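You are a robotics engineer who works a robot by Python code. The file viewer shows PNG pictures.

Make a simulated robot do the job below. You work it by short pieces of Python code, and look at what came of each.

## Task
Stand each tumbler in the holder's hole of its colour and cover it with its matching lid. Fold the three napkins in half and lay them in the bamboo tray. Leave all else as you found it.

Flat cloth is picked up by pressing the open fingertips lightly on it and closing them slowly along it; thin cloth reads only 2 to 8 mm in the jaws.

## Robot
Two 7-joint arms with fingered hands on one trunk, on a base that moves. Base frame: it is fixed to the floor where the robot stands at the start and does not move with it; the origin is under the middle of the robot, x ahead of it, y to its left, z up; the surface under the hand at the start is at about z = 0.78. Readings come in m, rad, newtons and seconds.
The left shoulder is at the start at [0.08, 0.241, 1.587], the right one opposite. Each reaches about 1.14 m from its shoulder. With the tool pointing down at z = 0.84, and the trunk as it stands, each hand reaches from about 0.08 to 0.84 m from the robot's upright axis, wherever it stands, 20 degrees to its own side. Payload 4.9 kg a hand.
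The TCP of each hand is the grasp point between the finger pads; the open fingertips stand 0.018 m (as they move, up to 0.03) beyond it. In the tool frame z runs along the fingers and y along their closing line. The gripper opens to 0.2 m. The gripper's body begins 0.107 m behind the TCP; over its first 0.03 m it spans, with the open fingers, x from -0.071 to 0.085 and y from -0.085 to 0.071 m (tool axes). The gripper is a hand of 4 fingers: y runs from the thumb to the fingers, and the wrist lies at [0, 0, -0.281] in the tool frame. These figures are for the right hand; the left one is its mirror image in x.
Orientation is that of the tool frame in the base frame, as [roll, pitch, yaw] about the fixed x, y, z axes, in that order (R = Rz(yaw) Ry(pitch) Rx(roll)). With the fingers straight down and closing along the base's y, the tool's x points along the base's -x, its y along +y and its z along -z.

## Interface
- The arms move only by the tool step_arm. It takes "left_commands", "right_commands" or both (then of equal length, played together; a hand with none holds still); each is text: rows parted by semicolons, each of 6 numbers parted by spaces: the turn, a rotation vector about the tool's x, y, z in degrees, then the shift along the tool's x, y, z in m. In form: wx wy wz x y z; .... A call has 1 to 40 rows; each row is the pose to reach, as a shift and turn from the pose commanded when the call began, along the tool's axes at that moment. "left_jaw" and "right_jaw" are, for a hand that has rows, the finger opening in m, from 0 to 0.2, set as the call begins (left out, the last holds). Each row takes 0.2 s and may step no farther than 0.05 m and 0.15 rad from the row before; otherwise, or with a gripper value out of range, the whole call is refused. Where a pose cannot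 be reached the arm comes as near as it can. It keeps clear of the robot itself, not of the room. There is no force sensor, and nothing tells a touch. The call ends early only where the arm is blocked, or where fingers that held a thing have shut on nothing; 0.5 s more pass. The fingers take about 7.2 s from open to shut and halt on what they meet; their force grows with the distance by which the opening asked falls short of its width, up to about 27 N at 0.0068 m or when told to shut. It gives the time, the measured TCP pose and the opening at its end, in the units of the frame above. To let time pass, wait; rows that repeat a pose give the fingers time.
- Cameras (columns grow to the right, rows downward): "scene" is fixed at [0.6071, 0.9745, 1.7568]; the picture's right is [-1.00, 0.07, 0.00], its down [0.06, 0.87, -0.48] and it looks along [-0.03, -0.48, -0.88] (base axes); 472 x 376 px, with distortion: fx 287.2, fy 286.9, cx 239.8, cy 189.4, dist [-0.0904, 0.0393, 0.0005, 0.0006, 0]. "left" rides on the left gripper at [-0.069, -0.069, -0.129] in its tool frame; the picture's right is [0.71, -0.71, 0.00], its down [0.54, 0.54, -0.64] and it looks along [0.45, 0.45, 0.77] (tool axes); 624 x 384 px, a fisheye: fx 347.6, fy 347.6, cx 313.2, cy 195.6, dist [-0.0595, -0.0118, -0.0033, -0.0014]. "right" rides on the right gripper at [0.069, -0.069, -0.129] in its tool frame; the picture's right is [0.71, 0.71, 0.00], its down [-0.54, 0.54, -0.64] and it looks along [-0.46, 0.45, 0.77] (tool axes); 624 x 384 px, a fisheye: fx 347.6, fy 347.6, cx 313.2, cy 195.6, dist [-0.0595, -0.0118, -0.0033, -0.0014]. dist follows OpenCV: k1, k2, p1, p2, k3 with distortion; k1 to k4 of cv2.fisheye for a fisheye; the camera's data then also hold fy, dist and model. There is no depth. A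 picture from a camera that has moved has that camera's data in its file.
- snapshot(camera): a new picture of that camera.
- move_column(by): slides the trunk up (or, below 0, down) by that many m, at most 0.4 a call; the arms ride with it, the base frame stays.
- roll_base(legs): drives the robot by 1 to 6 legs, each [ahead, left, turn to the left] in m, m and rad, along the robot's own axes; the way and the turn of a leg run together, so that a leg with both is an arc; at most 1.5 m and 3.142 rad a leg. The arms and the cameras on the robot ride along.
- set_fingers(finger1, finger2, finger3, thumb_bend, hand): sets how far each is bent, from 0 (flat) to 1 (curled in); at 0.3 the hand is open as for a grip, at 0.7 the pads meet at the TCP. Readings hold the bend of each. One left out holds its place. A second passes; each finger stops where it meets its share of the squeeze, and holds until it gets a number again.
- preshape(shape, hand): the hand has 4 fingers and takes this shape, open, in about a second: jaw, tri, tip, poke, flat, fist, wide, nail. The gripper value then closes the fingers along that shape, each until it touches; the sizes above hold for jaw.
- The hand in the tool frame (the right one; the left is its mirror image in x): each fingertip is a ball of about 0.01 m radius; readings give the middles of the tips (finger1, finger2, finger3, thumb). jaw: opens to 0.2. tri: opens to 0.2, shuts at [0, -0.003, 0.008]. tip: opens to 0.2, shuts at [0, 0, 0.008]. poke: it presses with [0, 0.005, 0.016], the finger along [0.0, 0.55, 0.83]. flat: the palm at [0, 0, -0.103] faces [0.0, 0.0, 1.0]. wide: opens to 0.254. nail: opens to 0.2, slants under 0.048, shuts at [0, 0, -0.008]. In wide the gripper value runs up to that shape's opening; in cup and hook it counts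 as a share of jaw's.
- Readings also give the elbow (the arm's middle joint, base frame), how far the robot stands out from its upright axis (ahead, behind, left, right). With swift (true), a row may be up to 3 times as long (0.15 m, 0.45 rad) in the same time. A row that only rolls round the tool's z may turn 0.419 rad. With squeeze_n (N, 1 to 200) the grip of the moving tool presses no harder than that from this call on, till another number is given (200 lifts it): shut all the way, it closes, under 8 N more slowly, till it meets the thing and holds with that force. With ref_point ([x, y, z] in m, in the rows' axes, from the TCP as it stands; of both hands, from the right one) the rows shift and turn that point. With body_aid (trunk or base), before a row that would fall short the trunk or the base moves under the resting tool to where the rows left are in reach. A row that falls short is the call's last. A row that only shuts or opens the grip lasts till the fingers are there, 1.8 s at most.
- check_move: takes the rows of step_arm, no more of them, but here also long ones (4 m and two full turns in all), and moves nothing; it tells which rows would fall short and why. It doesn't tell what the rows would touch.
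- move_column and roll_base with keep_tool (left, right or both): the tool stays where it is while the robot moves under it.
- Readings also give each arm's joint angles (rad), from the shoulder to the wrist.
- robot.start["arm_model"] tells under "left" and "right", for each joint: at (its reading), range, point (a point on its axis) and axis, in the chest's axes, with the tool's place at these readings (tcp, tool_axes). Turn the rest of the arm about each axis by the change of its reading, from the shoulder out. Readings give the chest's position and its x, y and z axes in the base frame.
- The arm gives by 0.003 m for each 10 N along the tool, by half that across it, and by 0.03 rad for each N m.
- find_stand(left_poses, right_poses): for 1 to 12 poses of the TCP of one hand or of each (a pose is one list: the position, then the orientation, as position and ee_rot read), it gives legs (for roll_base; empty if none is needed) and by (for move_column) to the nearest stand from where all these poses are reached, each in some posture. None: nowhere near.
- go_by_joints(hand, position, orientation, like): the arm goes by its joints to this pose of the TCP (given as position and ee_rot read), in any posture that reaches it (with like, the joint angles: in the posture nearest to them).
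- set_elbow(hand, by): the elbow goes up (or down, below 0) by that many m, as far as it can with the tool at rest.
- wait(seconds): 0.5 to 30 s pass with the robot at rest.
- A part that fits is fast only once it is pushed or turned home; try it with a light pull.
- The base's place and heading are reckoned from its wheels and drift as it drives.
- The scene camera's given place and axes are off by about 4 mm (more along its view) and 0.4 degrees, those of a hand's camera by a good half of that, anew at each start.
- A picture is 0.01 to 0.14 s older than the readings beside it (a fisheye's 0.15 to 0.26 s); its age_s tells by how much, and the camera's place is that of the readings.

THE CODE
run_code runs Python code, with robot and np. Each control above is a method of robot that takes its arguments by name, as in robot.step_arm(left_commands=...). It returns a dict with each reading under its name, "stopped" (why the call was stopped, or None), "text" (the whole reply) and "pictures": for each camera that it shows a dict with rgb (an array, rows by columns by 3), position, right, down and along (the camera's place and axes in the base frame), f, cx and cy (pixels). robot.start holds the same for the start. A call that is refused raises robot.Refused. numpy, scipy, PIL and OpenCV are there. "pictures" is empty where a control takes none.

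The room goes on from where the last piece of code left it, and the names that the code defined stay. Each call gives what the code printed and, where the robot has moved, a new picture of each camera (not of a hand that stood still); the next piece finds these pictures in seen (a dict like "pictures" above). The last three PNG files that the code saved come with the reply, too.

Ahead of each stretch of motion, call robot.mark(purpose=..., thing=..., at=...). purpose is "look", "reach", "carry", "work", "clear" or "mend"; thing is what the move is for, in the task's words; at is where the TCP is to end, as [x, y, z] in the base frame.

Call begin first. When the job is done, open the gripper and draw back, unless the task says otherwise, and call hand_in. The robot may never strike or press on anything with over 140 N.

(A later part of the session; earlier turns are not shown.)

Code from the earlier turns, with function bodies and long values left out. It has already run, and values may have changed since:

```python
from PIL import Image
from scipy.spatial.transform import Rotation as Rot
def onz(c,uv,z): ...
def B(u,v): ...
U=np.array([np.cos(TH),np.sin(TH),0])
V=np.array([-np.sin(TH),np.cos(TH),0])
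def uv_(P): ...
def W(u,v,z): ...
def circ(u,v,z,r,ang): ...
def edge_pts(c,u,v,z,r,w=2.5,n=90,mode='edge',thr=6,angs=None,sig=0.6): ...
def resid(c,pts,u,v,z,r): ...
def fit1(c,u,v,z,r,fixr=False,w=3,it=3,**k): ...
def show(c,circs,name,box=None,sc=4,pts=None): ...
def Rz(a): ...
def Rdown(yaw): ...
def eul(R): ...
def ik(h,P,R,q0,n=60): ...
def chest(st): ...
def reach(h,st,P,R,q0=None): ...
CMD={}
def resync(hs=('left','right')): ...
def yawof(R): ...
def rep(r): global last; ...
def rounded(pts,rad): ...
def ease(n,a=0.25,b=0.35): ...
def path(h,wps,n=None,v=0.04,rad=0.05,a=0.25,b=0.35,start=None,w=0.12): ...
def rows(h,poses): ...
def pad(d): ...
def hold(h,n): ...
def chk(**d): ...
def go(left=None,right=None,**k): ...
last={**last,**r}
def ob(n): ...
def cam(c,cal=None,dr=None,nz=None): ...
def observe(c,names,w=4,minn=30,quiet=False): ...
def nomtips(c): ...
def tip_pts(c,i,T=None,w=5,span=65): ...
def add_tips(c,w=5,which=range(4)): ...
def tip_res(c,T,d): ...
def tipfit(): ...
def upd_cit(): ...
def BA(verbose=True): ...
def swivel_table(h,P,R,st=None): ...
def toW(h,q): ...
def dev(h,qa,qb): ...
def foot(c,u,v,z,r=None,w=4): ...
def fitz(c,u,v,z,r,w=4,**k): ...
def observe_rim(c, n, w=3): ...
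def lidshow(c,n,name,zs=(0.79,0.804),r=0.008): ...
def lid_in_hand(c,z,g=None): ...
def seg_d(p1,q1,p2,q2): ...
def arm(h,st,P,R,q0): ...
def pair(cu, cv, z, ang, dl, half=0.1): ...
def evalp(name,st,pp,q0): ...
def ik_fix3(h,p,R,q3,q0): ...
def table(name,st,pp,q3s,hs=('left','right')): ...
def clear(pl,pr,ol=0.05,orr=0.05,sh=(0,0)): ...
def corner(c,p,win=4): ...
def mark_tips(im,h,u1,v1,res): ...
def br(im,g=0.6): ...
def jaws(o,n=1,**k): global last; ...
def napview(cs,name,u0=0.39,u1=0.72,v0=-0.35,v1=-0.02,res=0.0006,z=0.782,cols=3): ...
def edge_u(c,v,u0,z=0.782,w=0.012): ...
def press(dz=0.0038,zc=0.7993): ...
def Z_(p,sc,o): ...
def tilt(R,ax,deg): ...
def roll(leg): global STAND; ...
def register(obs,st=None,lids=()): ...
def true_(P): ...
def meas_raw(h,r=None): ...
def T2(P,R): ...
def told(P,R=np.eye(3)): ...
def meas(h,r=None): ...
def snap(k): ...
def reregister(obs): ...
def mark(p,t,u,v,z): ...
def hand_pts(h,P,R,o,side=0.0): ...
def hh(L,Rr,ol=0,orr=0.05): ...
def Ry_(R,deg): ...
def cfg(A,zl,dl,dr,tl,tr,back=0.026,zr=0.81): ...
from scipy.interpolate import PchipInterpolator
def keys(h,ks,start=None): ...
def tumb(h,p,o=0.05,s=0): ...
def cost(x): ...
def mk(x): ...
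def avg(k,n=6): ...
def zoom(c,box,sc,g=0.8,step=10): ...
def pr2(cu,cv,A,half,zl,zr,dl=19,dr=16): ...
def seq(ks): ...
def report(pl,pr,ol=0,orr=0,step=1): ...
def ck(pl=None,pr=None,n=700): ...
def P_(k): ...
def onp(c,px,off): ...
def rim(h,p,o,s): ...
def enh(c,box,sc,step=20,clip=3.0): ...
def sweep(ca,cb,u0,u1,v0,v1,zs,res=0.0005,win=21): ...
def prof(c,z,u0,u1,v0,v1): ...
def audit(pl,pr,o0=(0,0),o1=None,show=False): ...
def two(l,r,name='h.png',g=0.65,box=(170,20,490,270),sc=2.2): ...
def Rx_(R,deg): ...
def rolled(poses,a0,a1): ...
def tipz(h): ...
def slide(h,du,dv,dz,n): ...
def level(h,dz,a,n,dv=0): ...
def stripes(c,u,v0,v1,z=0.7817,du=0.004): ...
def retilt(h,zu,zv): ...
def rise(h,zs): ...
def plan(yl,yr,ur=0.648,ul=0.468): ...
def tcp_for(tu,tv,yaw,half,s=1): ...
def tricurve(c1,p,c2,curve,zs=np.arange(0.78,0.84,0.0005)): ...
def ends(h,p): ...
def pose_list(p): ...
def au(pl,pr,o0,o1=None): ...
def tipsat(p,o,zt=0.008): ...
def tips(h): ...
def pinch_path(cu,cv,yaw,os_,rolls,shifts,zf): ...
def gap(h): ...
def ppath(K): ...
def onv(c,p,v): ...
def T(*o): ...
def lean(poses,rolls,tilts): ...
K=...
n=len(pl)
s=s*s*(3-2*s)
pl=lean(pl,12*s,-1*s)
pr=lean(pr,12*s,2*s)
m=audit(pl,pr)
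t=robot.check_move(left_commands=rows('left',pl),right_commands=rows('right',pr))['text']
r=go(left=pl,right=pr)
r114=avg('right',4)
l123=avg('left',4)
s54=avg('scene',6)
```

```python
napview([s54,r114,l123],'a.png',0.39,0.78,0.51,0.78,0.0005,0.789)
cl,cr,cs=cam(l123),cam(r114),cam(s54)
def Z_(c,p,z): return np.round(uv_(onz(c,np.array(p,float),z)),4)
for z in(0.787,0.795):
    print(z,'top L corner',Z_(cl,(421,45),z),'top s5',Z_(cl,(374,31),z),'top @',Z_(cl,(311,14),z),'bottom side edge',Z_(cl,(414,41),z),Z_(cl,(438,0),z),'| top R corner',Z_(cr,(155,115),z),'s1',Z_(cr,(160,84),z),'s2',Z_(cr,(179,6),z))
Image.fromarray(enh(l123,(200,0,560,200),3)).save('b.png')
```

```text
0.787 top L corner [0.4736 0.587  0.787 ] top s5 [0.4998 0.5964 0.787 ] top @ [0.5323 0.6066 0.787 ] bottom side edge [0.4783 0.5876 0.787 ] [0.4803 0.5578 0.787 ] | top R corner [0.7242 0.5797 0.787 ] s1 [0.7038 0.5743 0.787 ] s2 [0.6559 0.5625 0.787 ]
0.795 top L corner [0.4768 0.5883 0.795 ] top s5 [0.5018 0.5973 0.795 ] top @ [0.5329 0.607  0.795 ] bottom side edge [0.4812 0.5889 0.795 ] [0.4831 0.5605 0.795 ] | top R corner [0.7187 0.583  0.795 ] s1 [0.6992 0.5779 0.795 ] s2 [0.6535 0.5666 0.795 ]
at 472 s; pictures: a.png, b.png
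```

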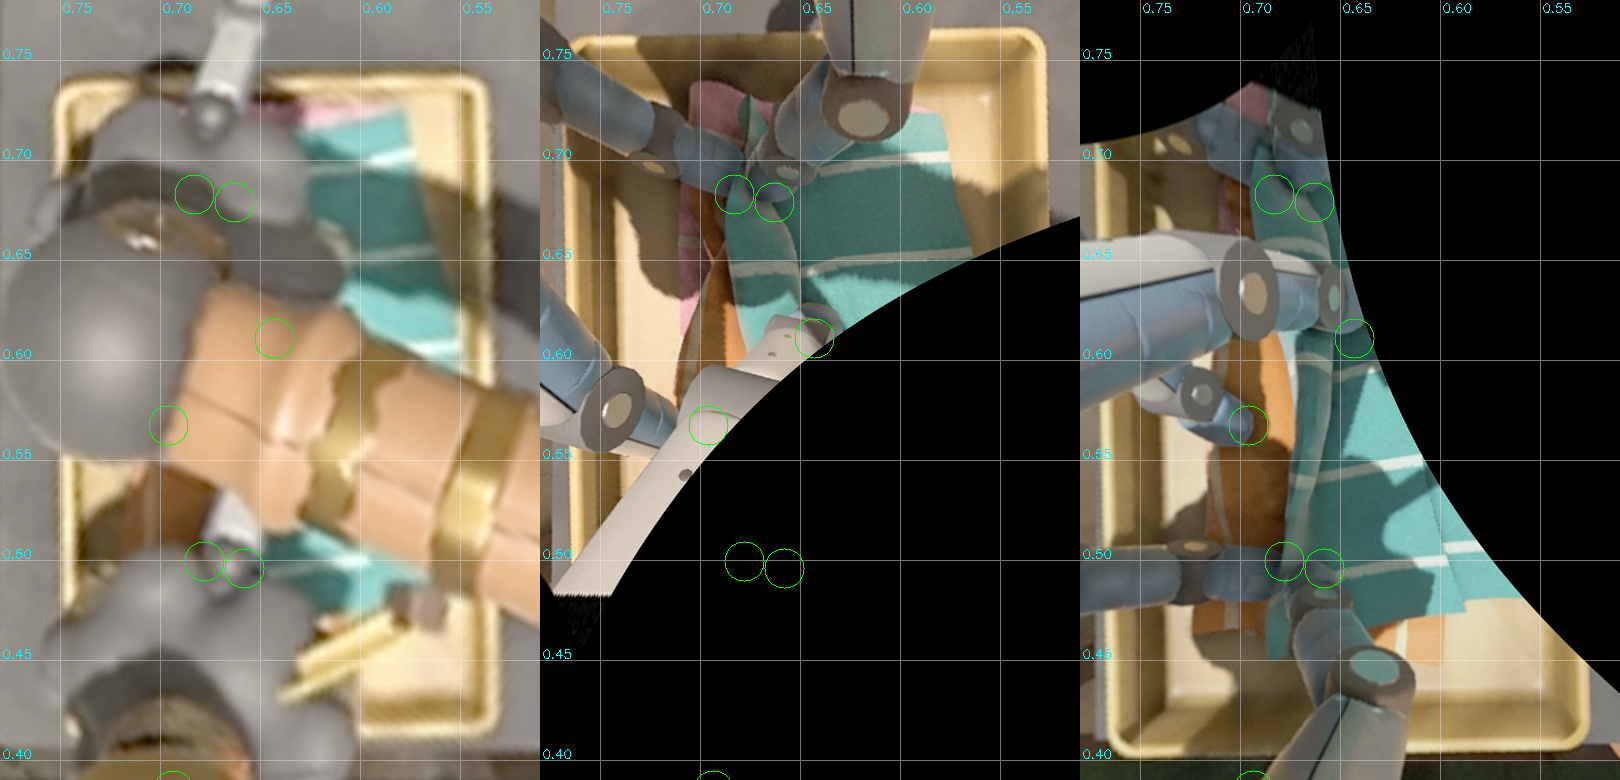

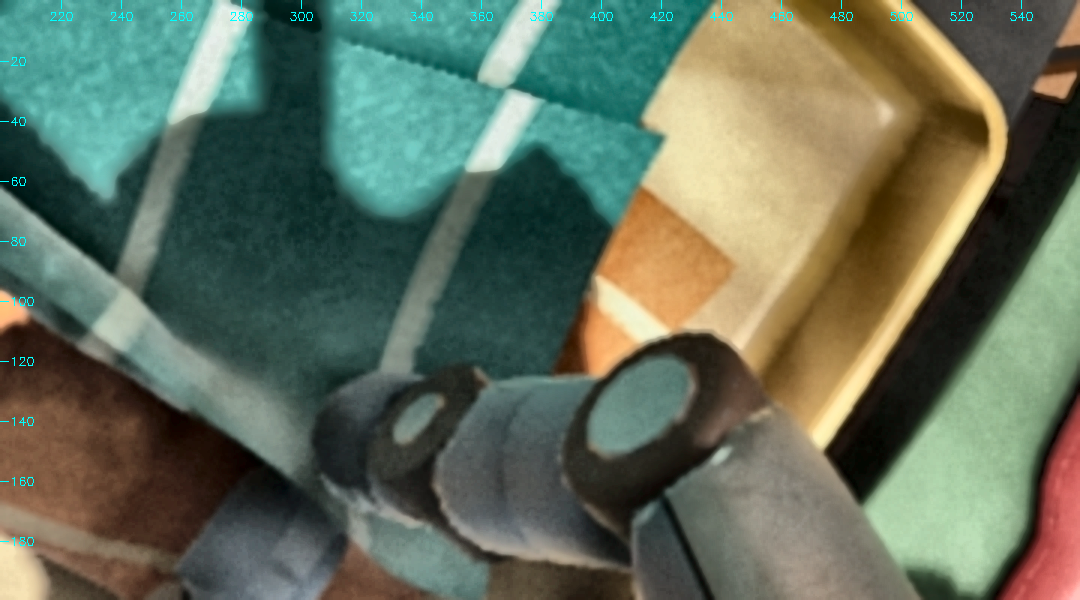

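```python
r114=avg('right',12); l123=avg('left',12)
Image.fromarray(enh(r114,(140,0,400,170),5,clip=4)).save('a.png')
Image.fromarray(enh(l123,(90,0,350,150),5,clip=4)).save('b.png')
```

```text
at 472 s; pictures: a.png, b.png
```

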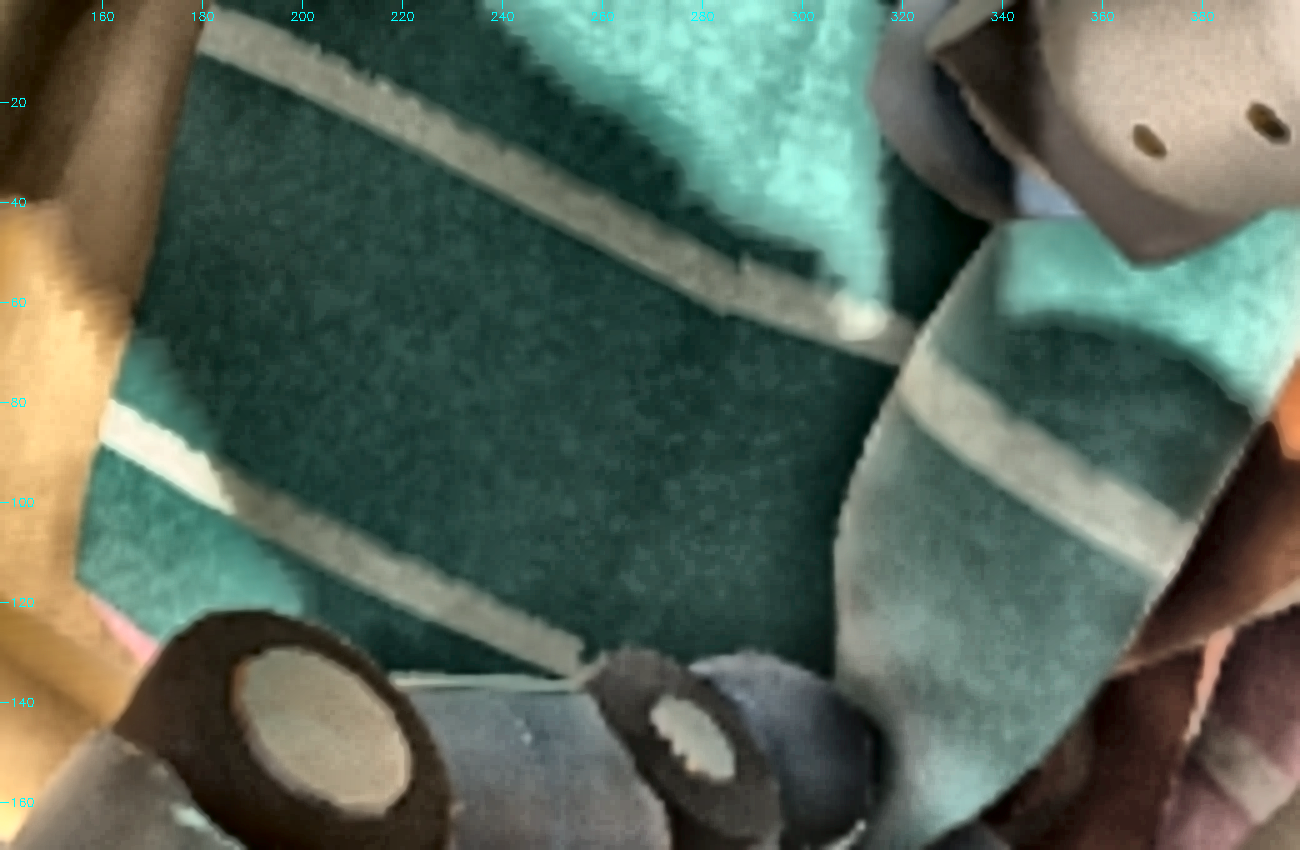

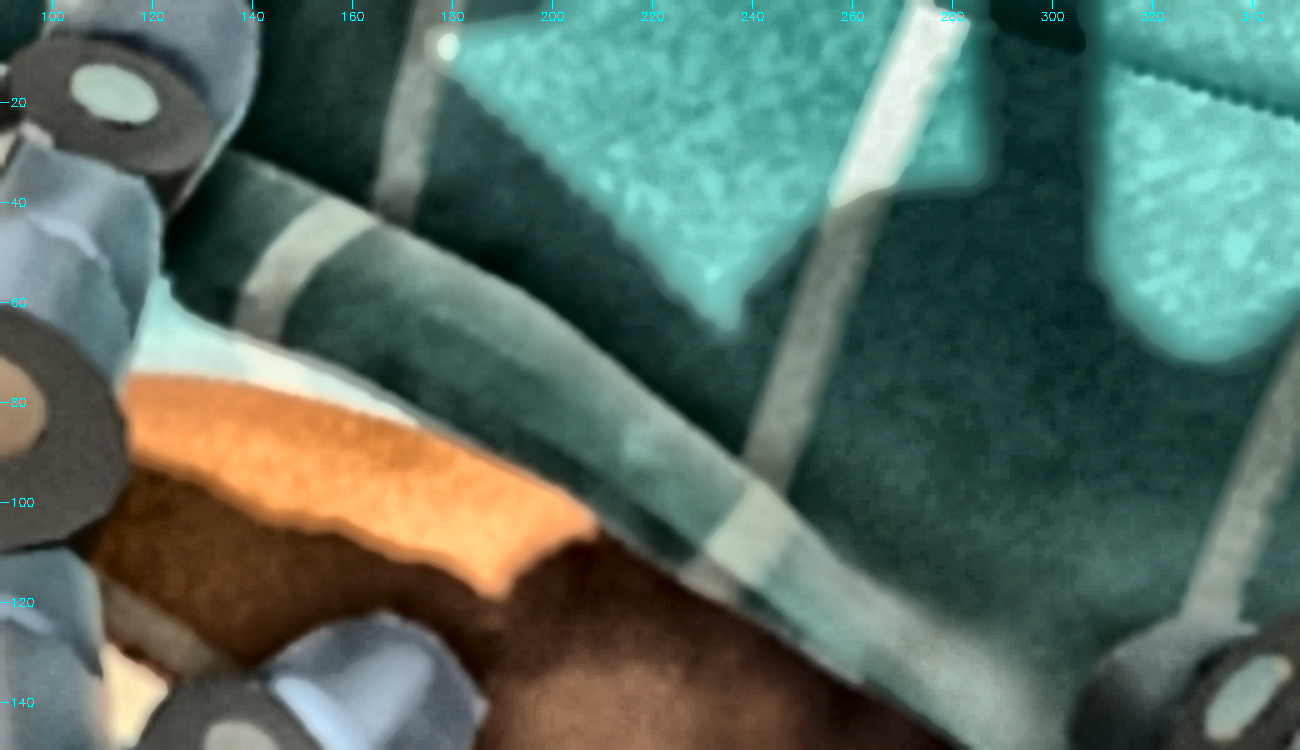

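```python
def lay_path(K):
    """rows: (row, vl, zl, vr, zr, lean)"""
    K=np.array(K,float); K=np.r_[[K[0]],K,[K[-1]]]; K[0,0]-=1; K[-1,0]+=1
    f=PchipInterpolator(K[:,0],K[:,1:]); X=f(np.arange(1,K[-2,0]+1)); n=len(X)
    pl=[(W(0.498,x[0],x[1]),Rdown(-13)) for x in X]; pr=[(W(0.682,x[2],x[3]),Rdown(-11)) for x in X]
    return lean(pl,X[:,4],-np.ones(n)),lean(pr,X[:,4],2*np.ones(n))
pl,pr=lay_path([(0,0.668,0.822,0.668,0.822,12),(5,0.674,0.848,0.667,0.83,9),(8,0.668,0.853,0.663,0.831,8),(17,0.632,0.853,0.631,0.831,8)])
m=audit(pl,pr); assert m.min()>0.004
t=robot.check_move(left_commands=rows('left',pl),right_commands=rows('right',pr))['text']; assert 'every row is in reach' in t, t[:300]
mark('work','teal napkin',*uv_(pr[-1][0]))
r=go(left=pl,right=pr)
print(gap('left'),gap('right'))
r115=avg('right',8); l124=avg('left',8); s55=avg('scene',6)
Image.fromarray(enh(r115,(130,0,560,290),3)).save('a.png')
Image.fromarray(enh(l124,(60,0,500,260),3)).save('b.png')
napview([s55,r115,l124],'c.png',0.39,0.78,0.51,0.78,0.0005,0.789)
```

```text
min hands 0.007(17) rimL 0.022(1) rimR 0.030(1) tumblers 0.331(17) | spacing 0.184..0.186
t 475.9 stopped: None | base [0.071, 0.0987, 1.276] chest z 1.4462
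  left [0.4978 0.6327 0.8541] err [-0.1 -0.1  1.2] yaw -12.8 z-ax [ 0.018 -0.142 -0.99 ] open 0.0126 elbow [0.1  0.64 1.23] q [0.262, 1.066, -1.597, 1.234, 1.239, -1.367, 1.33]
  right [0.6792 0.6321 0.8312] err [-3.   0.2  0.3] yaw -10.9 z-ax [-0.037 -0.144 -0.989] open 0.0107 elbow [0.67 0.28 1.3 ] q [0.386, 1.267, -1.923, 0.922, 1.567, -1.25, 0.216]
0.020318710589011302 0.020999999999999998
at 476 s; pictures: scene, right, left, a.png, b.png, c.png
```

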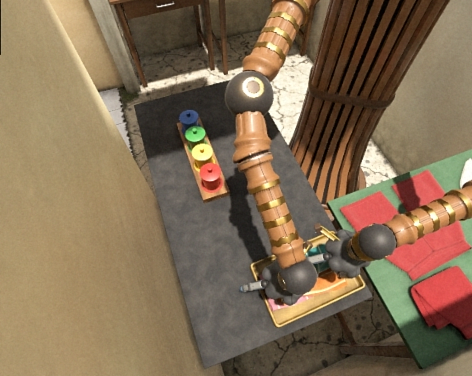

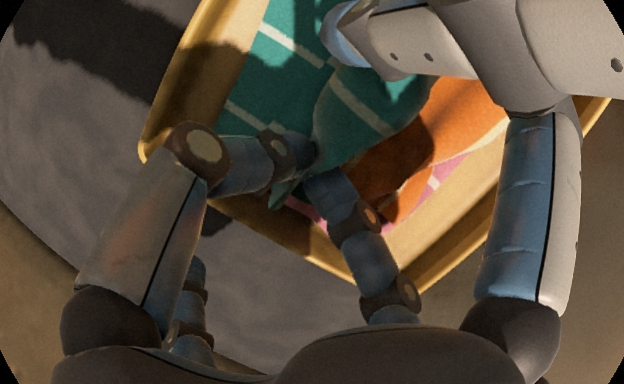

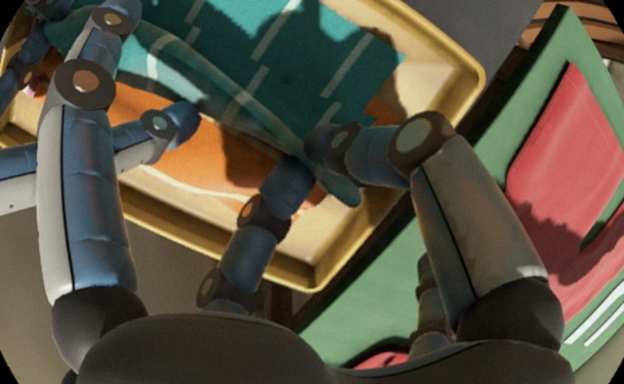

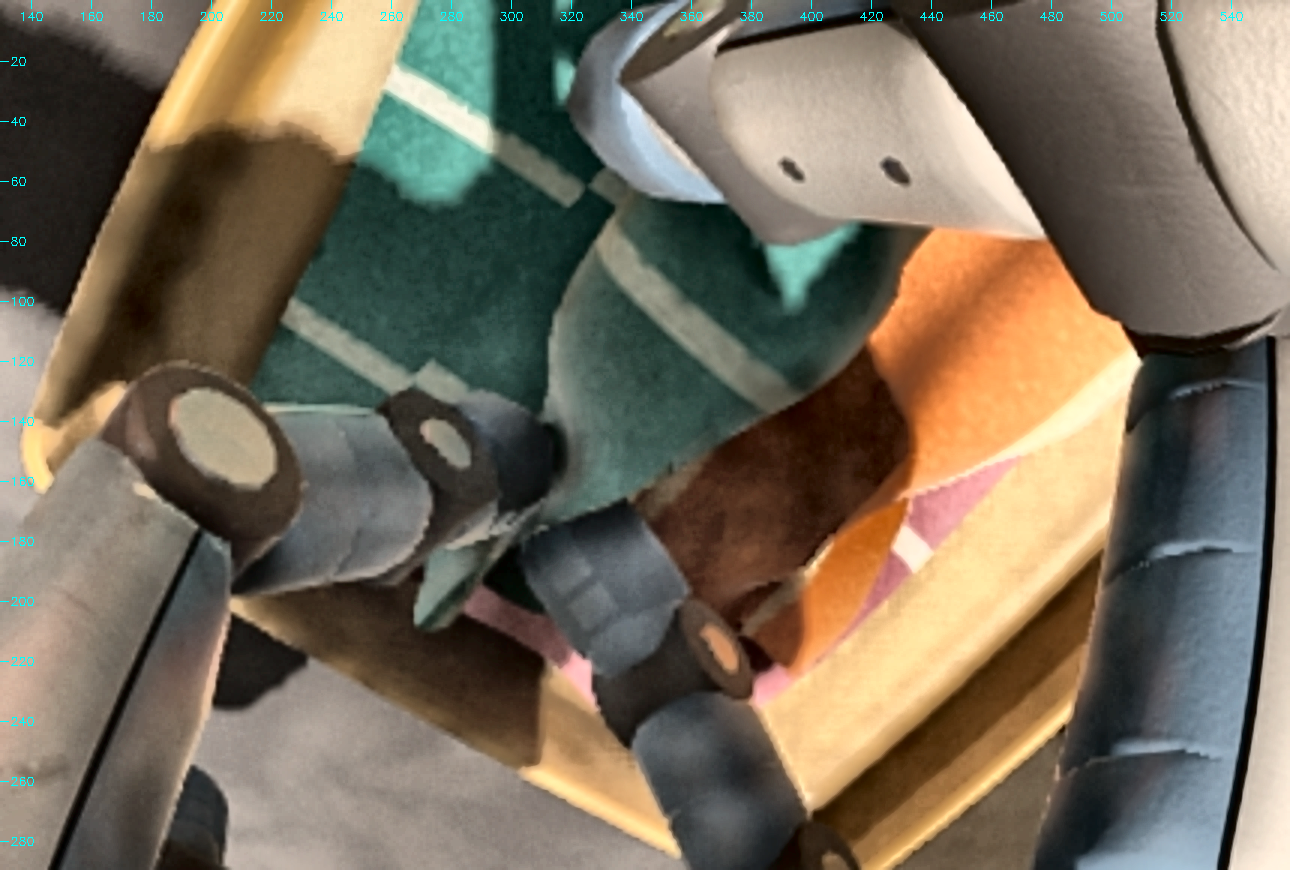

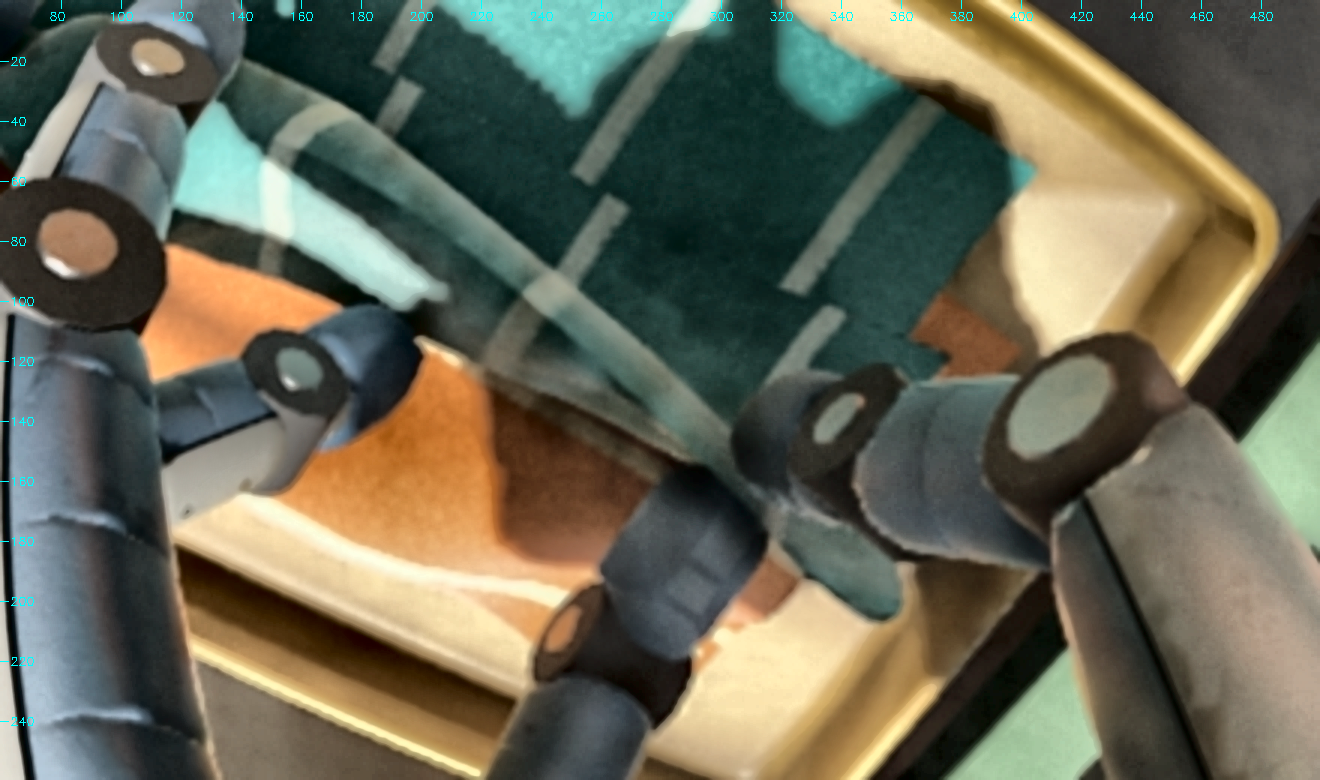

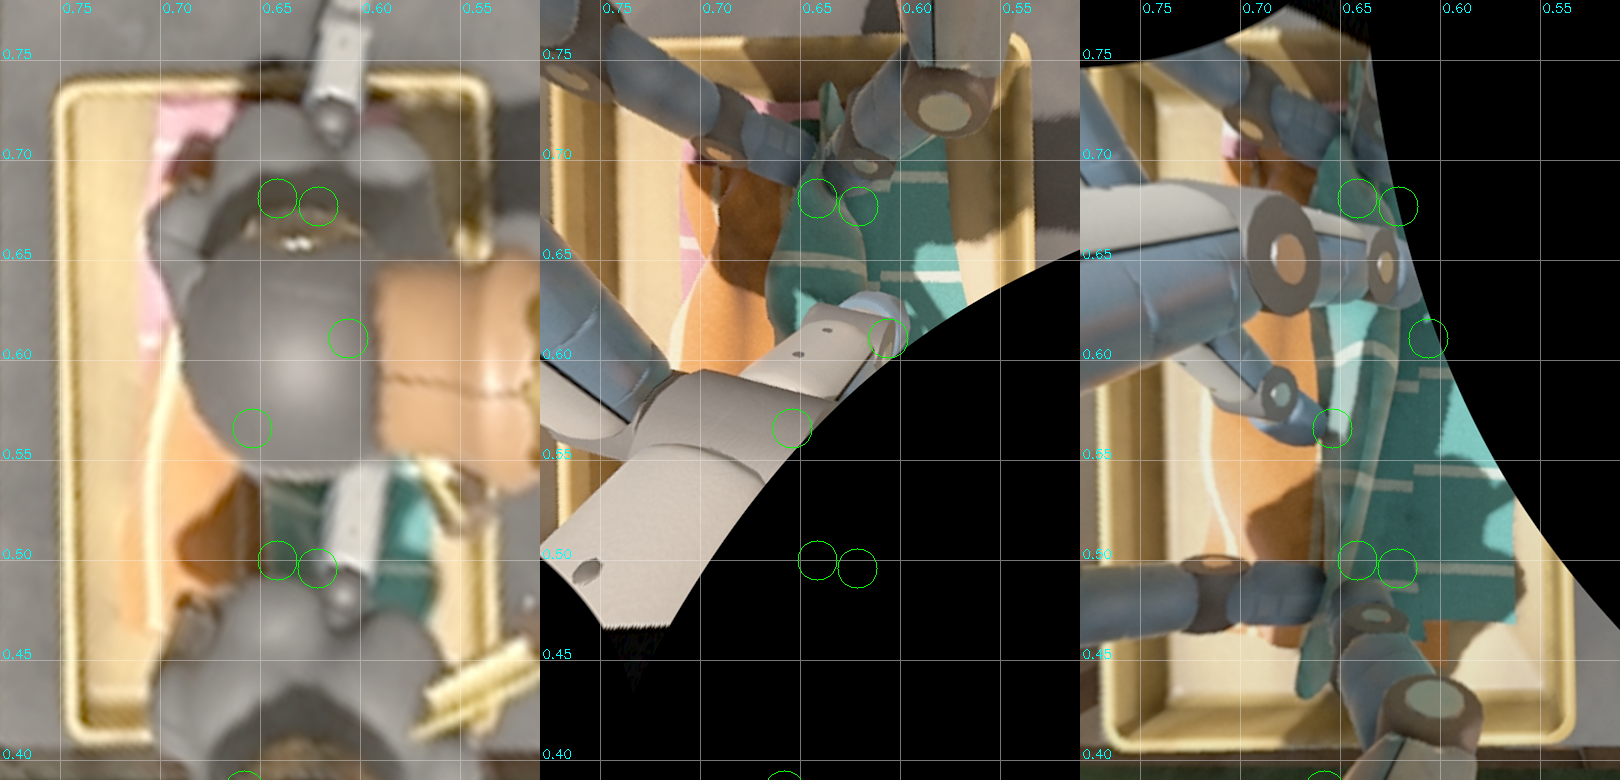

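```python
pl,pr=lay_path([(0,0.632,0.853,0.631,0.831,8),(4,0.622,0.868,0.624,0.84,9),(12,0.588,0.870,0.598,0.841,10)])
m=audit(pl,pr); assert m.min()>0.003
t=robot.check_move(left_commands=rows('left',pl),right_commands=rows('right',pr))['text']; assert 'every row is in reach' in t, t[:300]
mark('work','teal napkin',*uv_(pr[-1][0]))
r=go(left=pl,right=pr)
print(gap('left'),gap('right'))
r116=avg('right',8); l125=avg('left',8); s56=avg('scene',6)
Image.fromarray(enh(r116,(130,0,560,290),3)).save('a.png')
Image.fromarray(enh(l125,(60,0,500,260),3)).save('b.png')
napview([s56,r116,l125],'c.png',0.39,0.78,0.51,0.78,0.0005,0.789)
```

```text
min hands -0.005(12) rimL 0.036(1) rimR 0.033(12) tumblers 0.302(12) | spacing 0.186..0.187
Traceback (most recent call last):
  File "code251", line 2, in <module>
    m=audit(pl,pr); assert m.min()>0.003
                           ^^^^^^^^^^^^^
AssertionError
at 476 s; pictures: none, as the robot has not moved
```

```python
def pose_lr(vl,zl,vr,zr,a,yl,yr,tl,tr,ul=0.498,ur=0.682):
    return lean([(W(ul,vl,zl),Rdown(yl))],[a],[tl]),lean([(W(ur,vr,zr),Rdown(yr))],[a],[tr])
res=[]
for yl in(-16,-13,-10,-7):
  for yr in(-14,-11,-8,-5):
    for tl in(-5,-1,3):
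      for tr in(-2,2,6):
        res.append((au(*pose_lr(0.588,0.870,0.598,0.841,10,yl,yr,tl,tr),(0,0))[0],yl,yr,tl,tr))
res.sort(reverse=True); print([(round(x[0]*1000,1),)+x[1:] for x in res[:25]])
```

```text
[(np.float64(13.1), -10, -5, -5, 6), (np.float64(12.6), -7, -8, -5, 6), (np.float64(12.3), -10, -5, -1, 6), (np.float64(12.1), -7, -8, -1, 6), (np.float64(11.8), -13, -5, 3, 6), (np.float64(11.6), -10, -5, 3, 6), (np.float64(11.6), -13, -5, -1, 6), (np.float64(11.6), -7, -8, 3, 6), (np.float64(10.8), -13, -5, -5, 6), (np.float64(10.1), -10, -8, -1, 6), (np.float64(9.9), -10, -8, 3, 6), (np.float64(9.9), -16, -5, 3, 6), (np.float64(9.8), -16, -5, -1, 6), (np.float64(9.7), -10, -8, -5, 6), (np.float64(9.1), -16, -5, -5, 6), (np.float64(8.6), -7, -11, -1, 6), (np.float64(8.4), -7, -11, -5, 6), (np.float64(8.3), -7, -11, 3, 6), (np.float64(8.1), -7, -5, -5, 6), (np.float64(7.9), -13, -8, -1, 6), (np.float64(7.7), -13, -8, 3, 6), (np.float64(7.6), -7, -5, -1, 6), (np.float64(7.5), -7, -5, -5, 2), (np.float64(7.4), -13, -8, -5, 6), (np.float64(7.1), -10, -5, 3, 2)]
at 476 s; pictures: none, as the robot has not moved
```

```python
def lay2(K):
    """rows: (row, vl, zl, vr, zr, lean, yl, yr, tl, tr)"""
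    K=np.array(K,float); K=np.r_[[K[0]],K,[K[-1]]]; K[0,0]-=1; K[-1,0]+=1
    f=PchipInterpolator(K[:,0],K[:,1:]); X=f(np.arange(1,K[-2,0]+1)); o=[pose_lr(*x) for x in X]
    return [a[0] for a,b in o],[b[0] for a,b in o]
pl,pr=lay2([(0,0.632,0.853,0.631,0.831,8,-13,-11,-1,2),(4,0.622,0.868,0.624,0.84,9,-12,-9,-1,4.5),(12,0.588,0.870,0.598,0.841,10,-10,-6,-2,6)])
m=audit(pl,pr); assert m.min()>0.003
t=robot.check_move(left_commands=rows('left',pl),right_commands=rows('right',pr))['text']; assert 'every row is in reach' in t, t[:300]
mark('work','teal napkin',*uv_(pr[-1][0]))
r=go(left=pl,right=pr)
print(gap('left'),gap('right'))
r116=avg('right',8); l125=avg('left',8); s56=avg('scene',6)
Image.fromarray(enh(r116,(130,0,560,290),3)).save('a.png')
Image.fromarray(enh(l125,(60,0,500,260),3)).save('b.png')
napview([s56,r116,l125],'c.png',0.39,0.78,0.51,0.78,0.0005,0.789)
```

```text
min hands 0.007(1) rimL 0.036(1) rimR 0.033(12) tumblers 0.298(12) | spacing 0.186..0.187
t 478.6 stopped: None | base [0.071, 0.0987, 1.276] chest z 1.4451
  left [0.4985 0.5887 0.8706] err [ 0.7 -0.4  0.7] yaw -9.8 z-ax [ 0.036 -0.17  -0.985] open 0.0126 elbow [0.09 0.64 1.23] q [0.288, 1.058, -1.604, 1.36, 1.237, -1.384, 1.471]
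  right [0.6799 0.5994 0.8409] err [-2.8  0.4  0. ] yaw -7.0 z-ax [-0.109 -0.175 -0.978] open 0.0107 elbow [0.69 0.26 1.3 ] q [0.463, 1.281, -1.929, 0.997, 1.625, -1.29, 0.115]
0.020318710589011302 0.020999999999999998
at 479 s; pictures: scene, right, left, a.png, b.png, c.png
```

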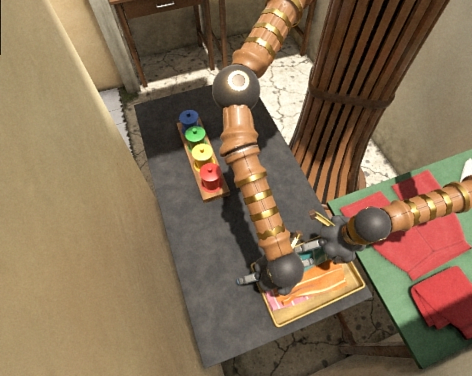

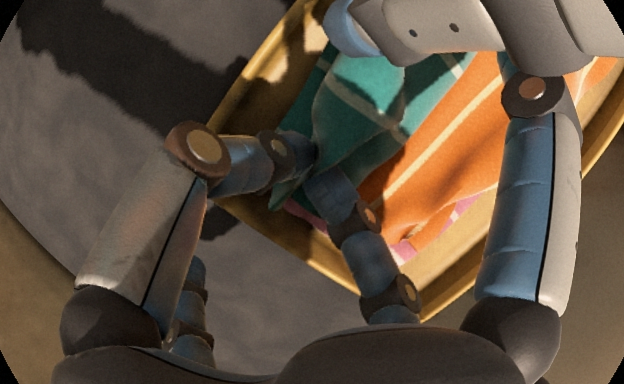

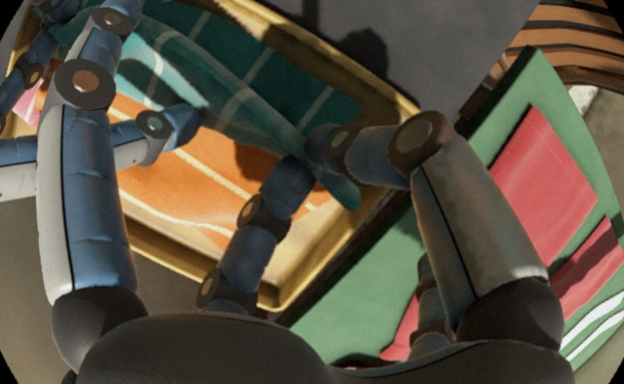

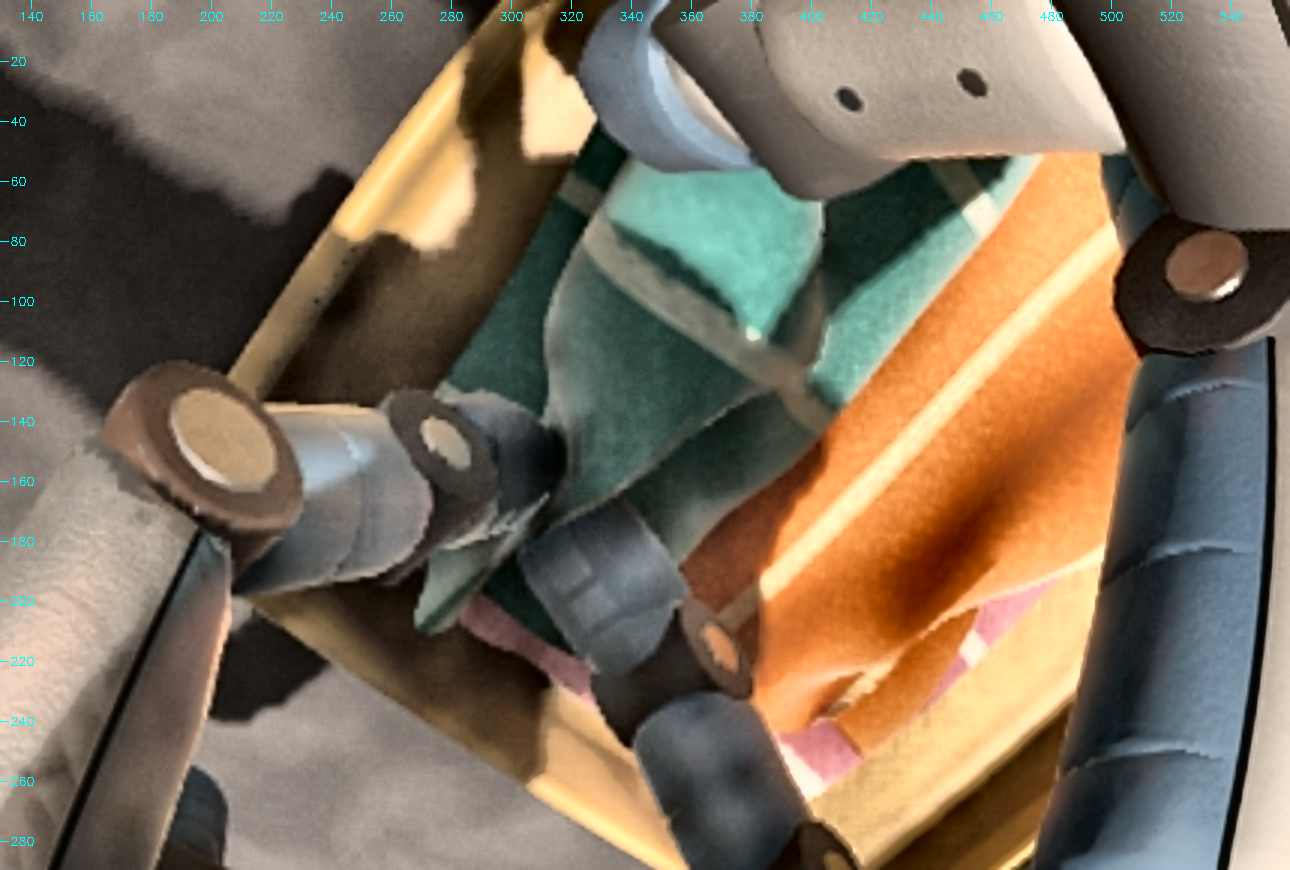

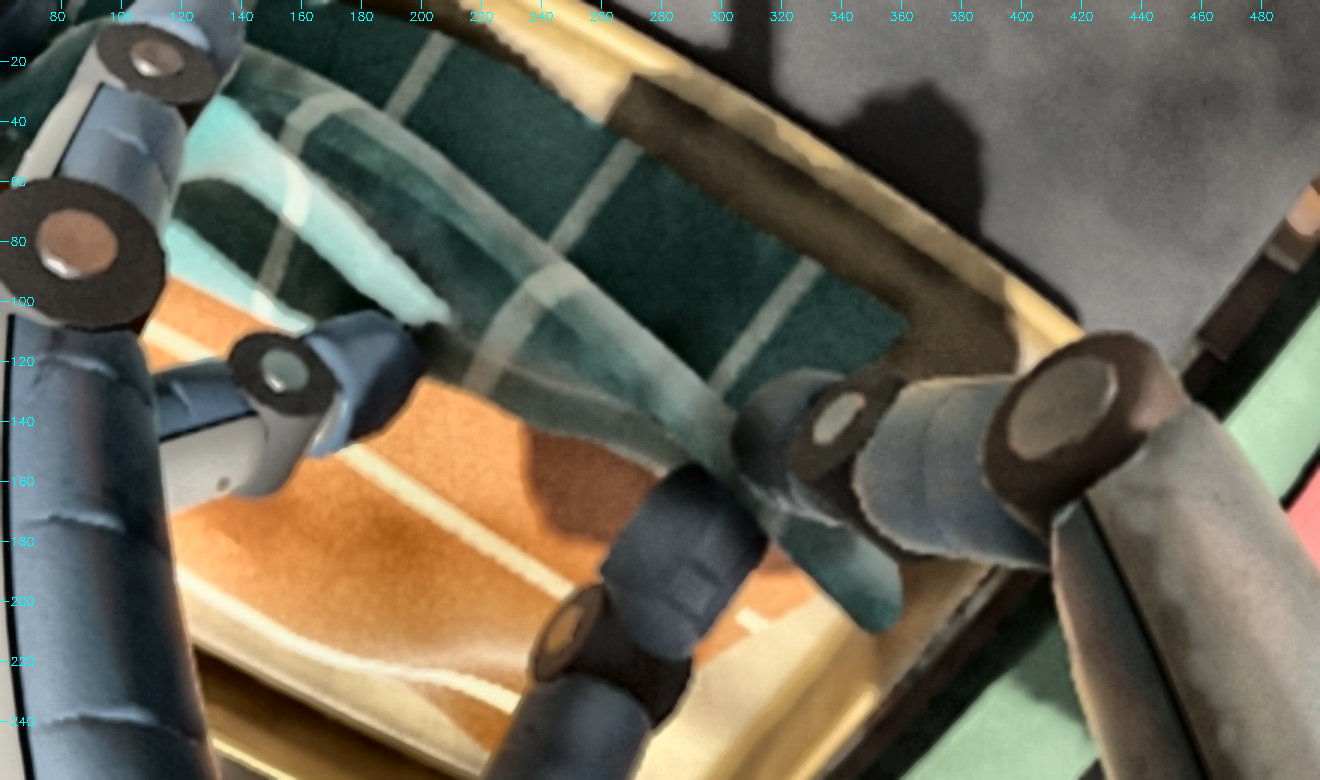

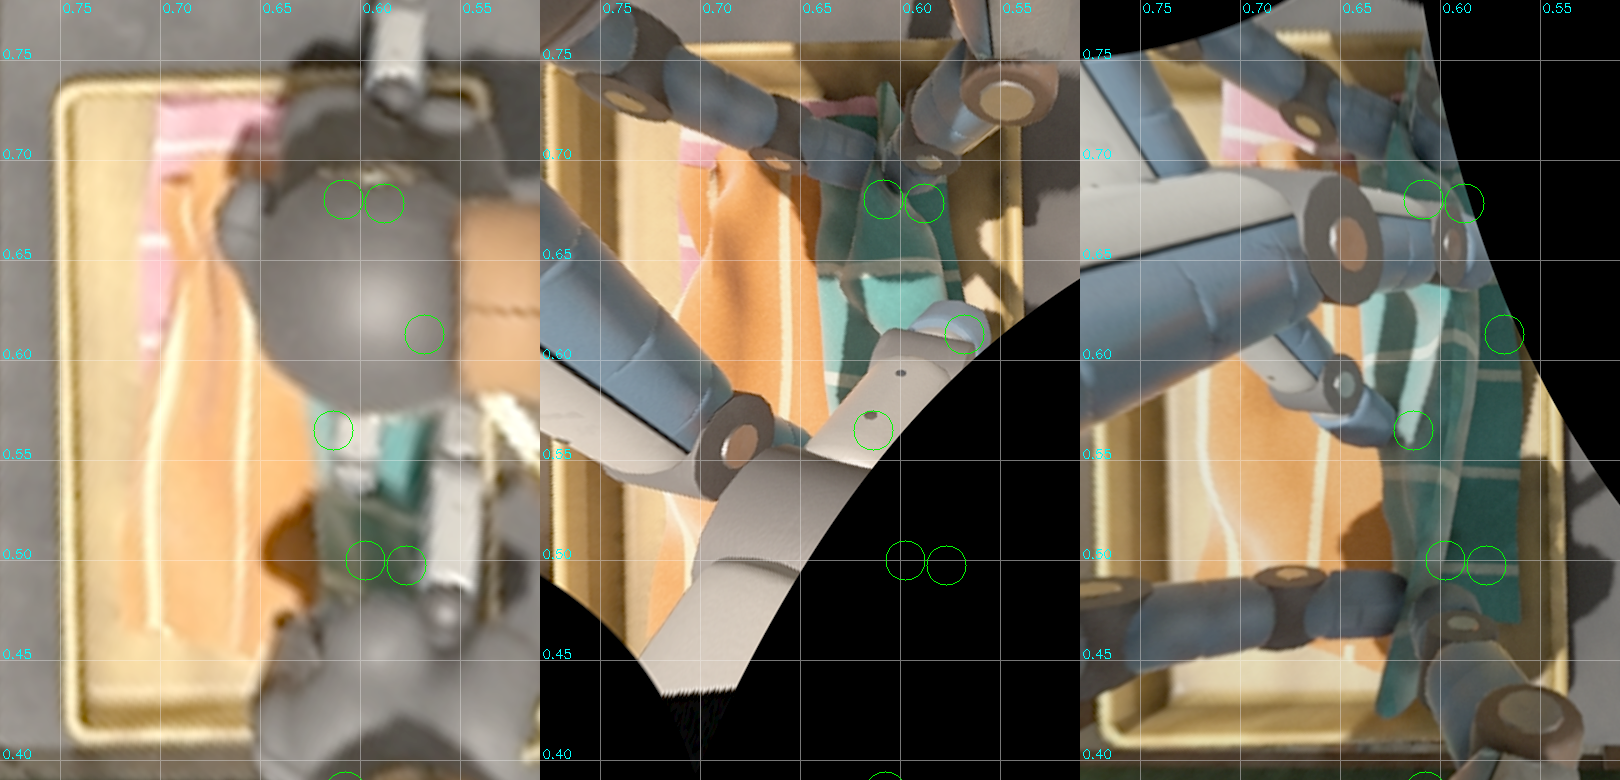

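```python
pl,pr=lay2([(0,0.588,0.870,0.598,0.841,10,-10,-6,-2,6),(6,0.586,0.886,0.596,0.853,12,-10,-6,-2,6.5)])
m=audit(pl,pr); assert m.min()>0.003
t=robot.check_move(left_commands=rows('left',pl),right_commands=rows('right',pr))['text']; assert 'every row is in reach' in t, t[:300]
mark('work','teal napkin',*uv_(pr[-1][0]))
r=go(left=pl,right=pr)
print(gap('left'),gap('right'))
r117=avg('right',8); l126=avg('left',8); s57=avg('scene',6)
Image.fromarray(enh(r117,(130,0,560,290),3)).save('a.png')
Image.fromarray(enh(l126,(60,0,500,260),3)).save('b.png')
napview([s57,r117,l126],'c.png',0.39,0.78,0.51,0.78,0.0005,0.789)
```

```text
min hands 0.010(6) rimL 0.047(1) rimR 0.034(1) tumblers 0.298(1) | spacing 0.187..0.188
t 480.1 stopped: None | base [0.071, 0.0987, 1.276] chest z 1.4467
  left [0.4979 0.5873 0.887 ] err [0.1 0.  1.1] yaw -9.6 z-ax [ 0.038 -0.204 -0.978] open 0.0126 elbow [0.09 0.64 1.23] q [0.295, 1.07, -1.59, 1.368, 1.281, -1.4, 1.461]
  right [0.6801 0.5973 0.8533] err [-2.6  0.1  0.5] yaw -7.1 z-ax [-0.113 -0.203 -0.973] open 0.0107 elbow [0.69 0.26 1.31] q [0.456, 1.29, -1.92, 0.991, 1.635, -1.328, 0.112]
0.020318710589011302 0.020999999999999998
at 480 s; pictures: scene, right, left, a.png, b.png, c.png
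```

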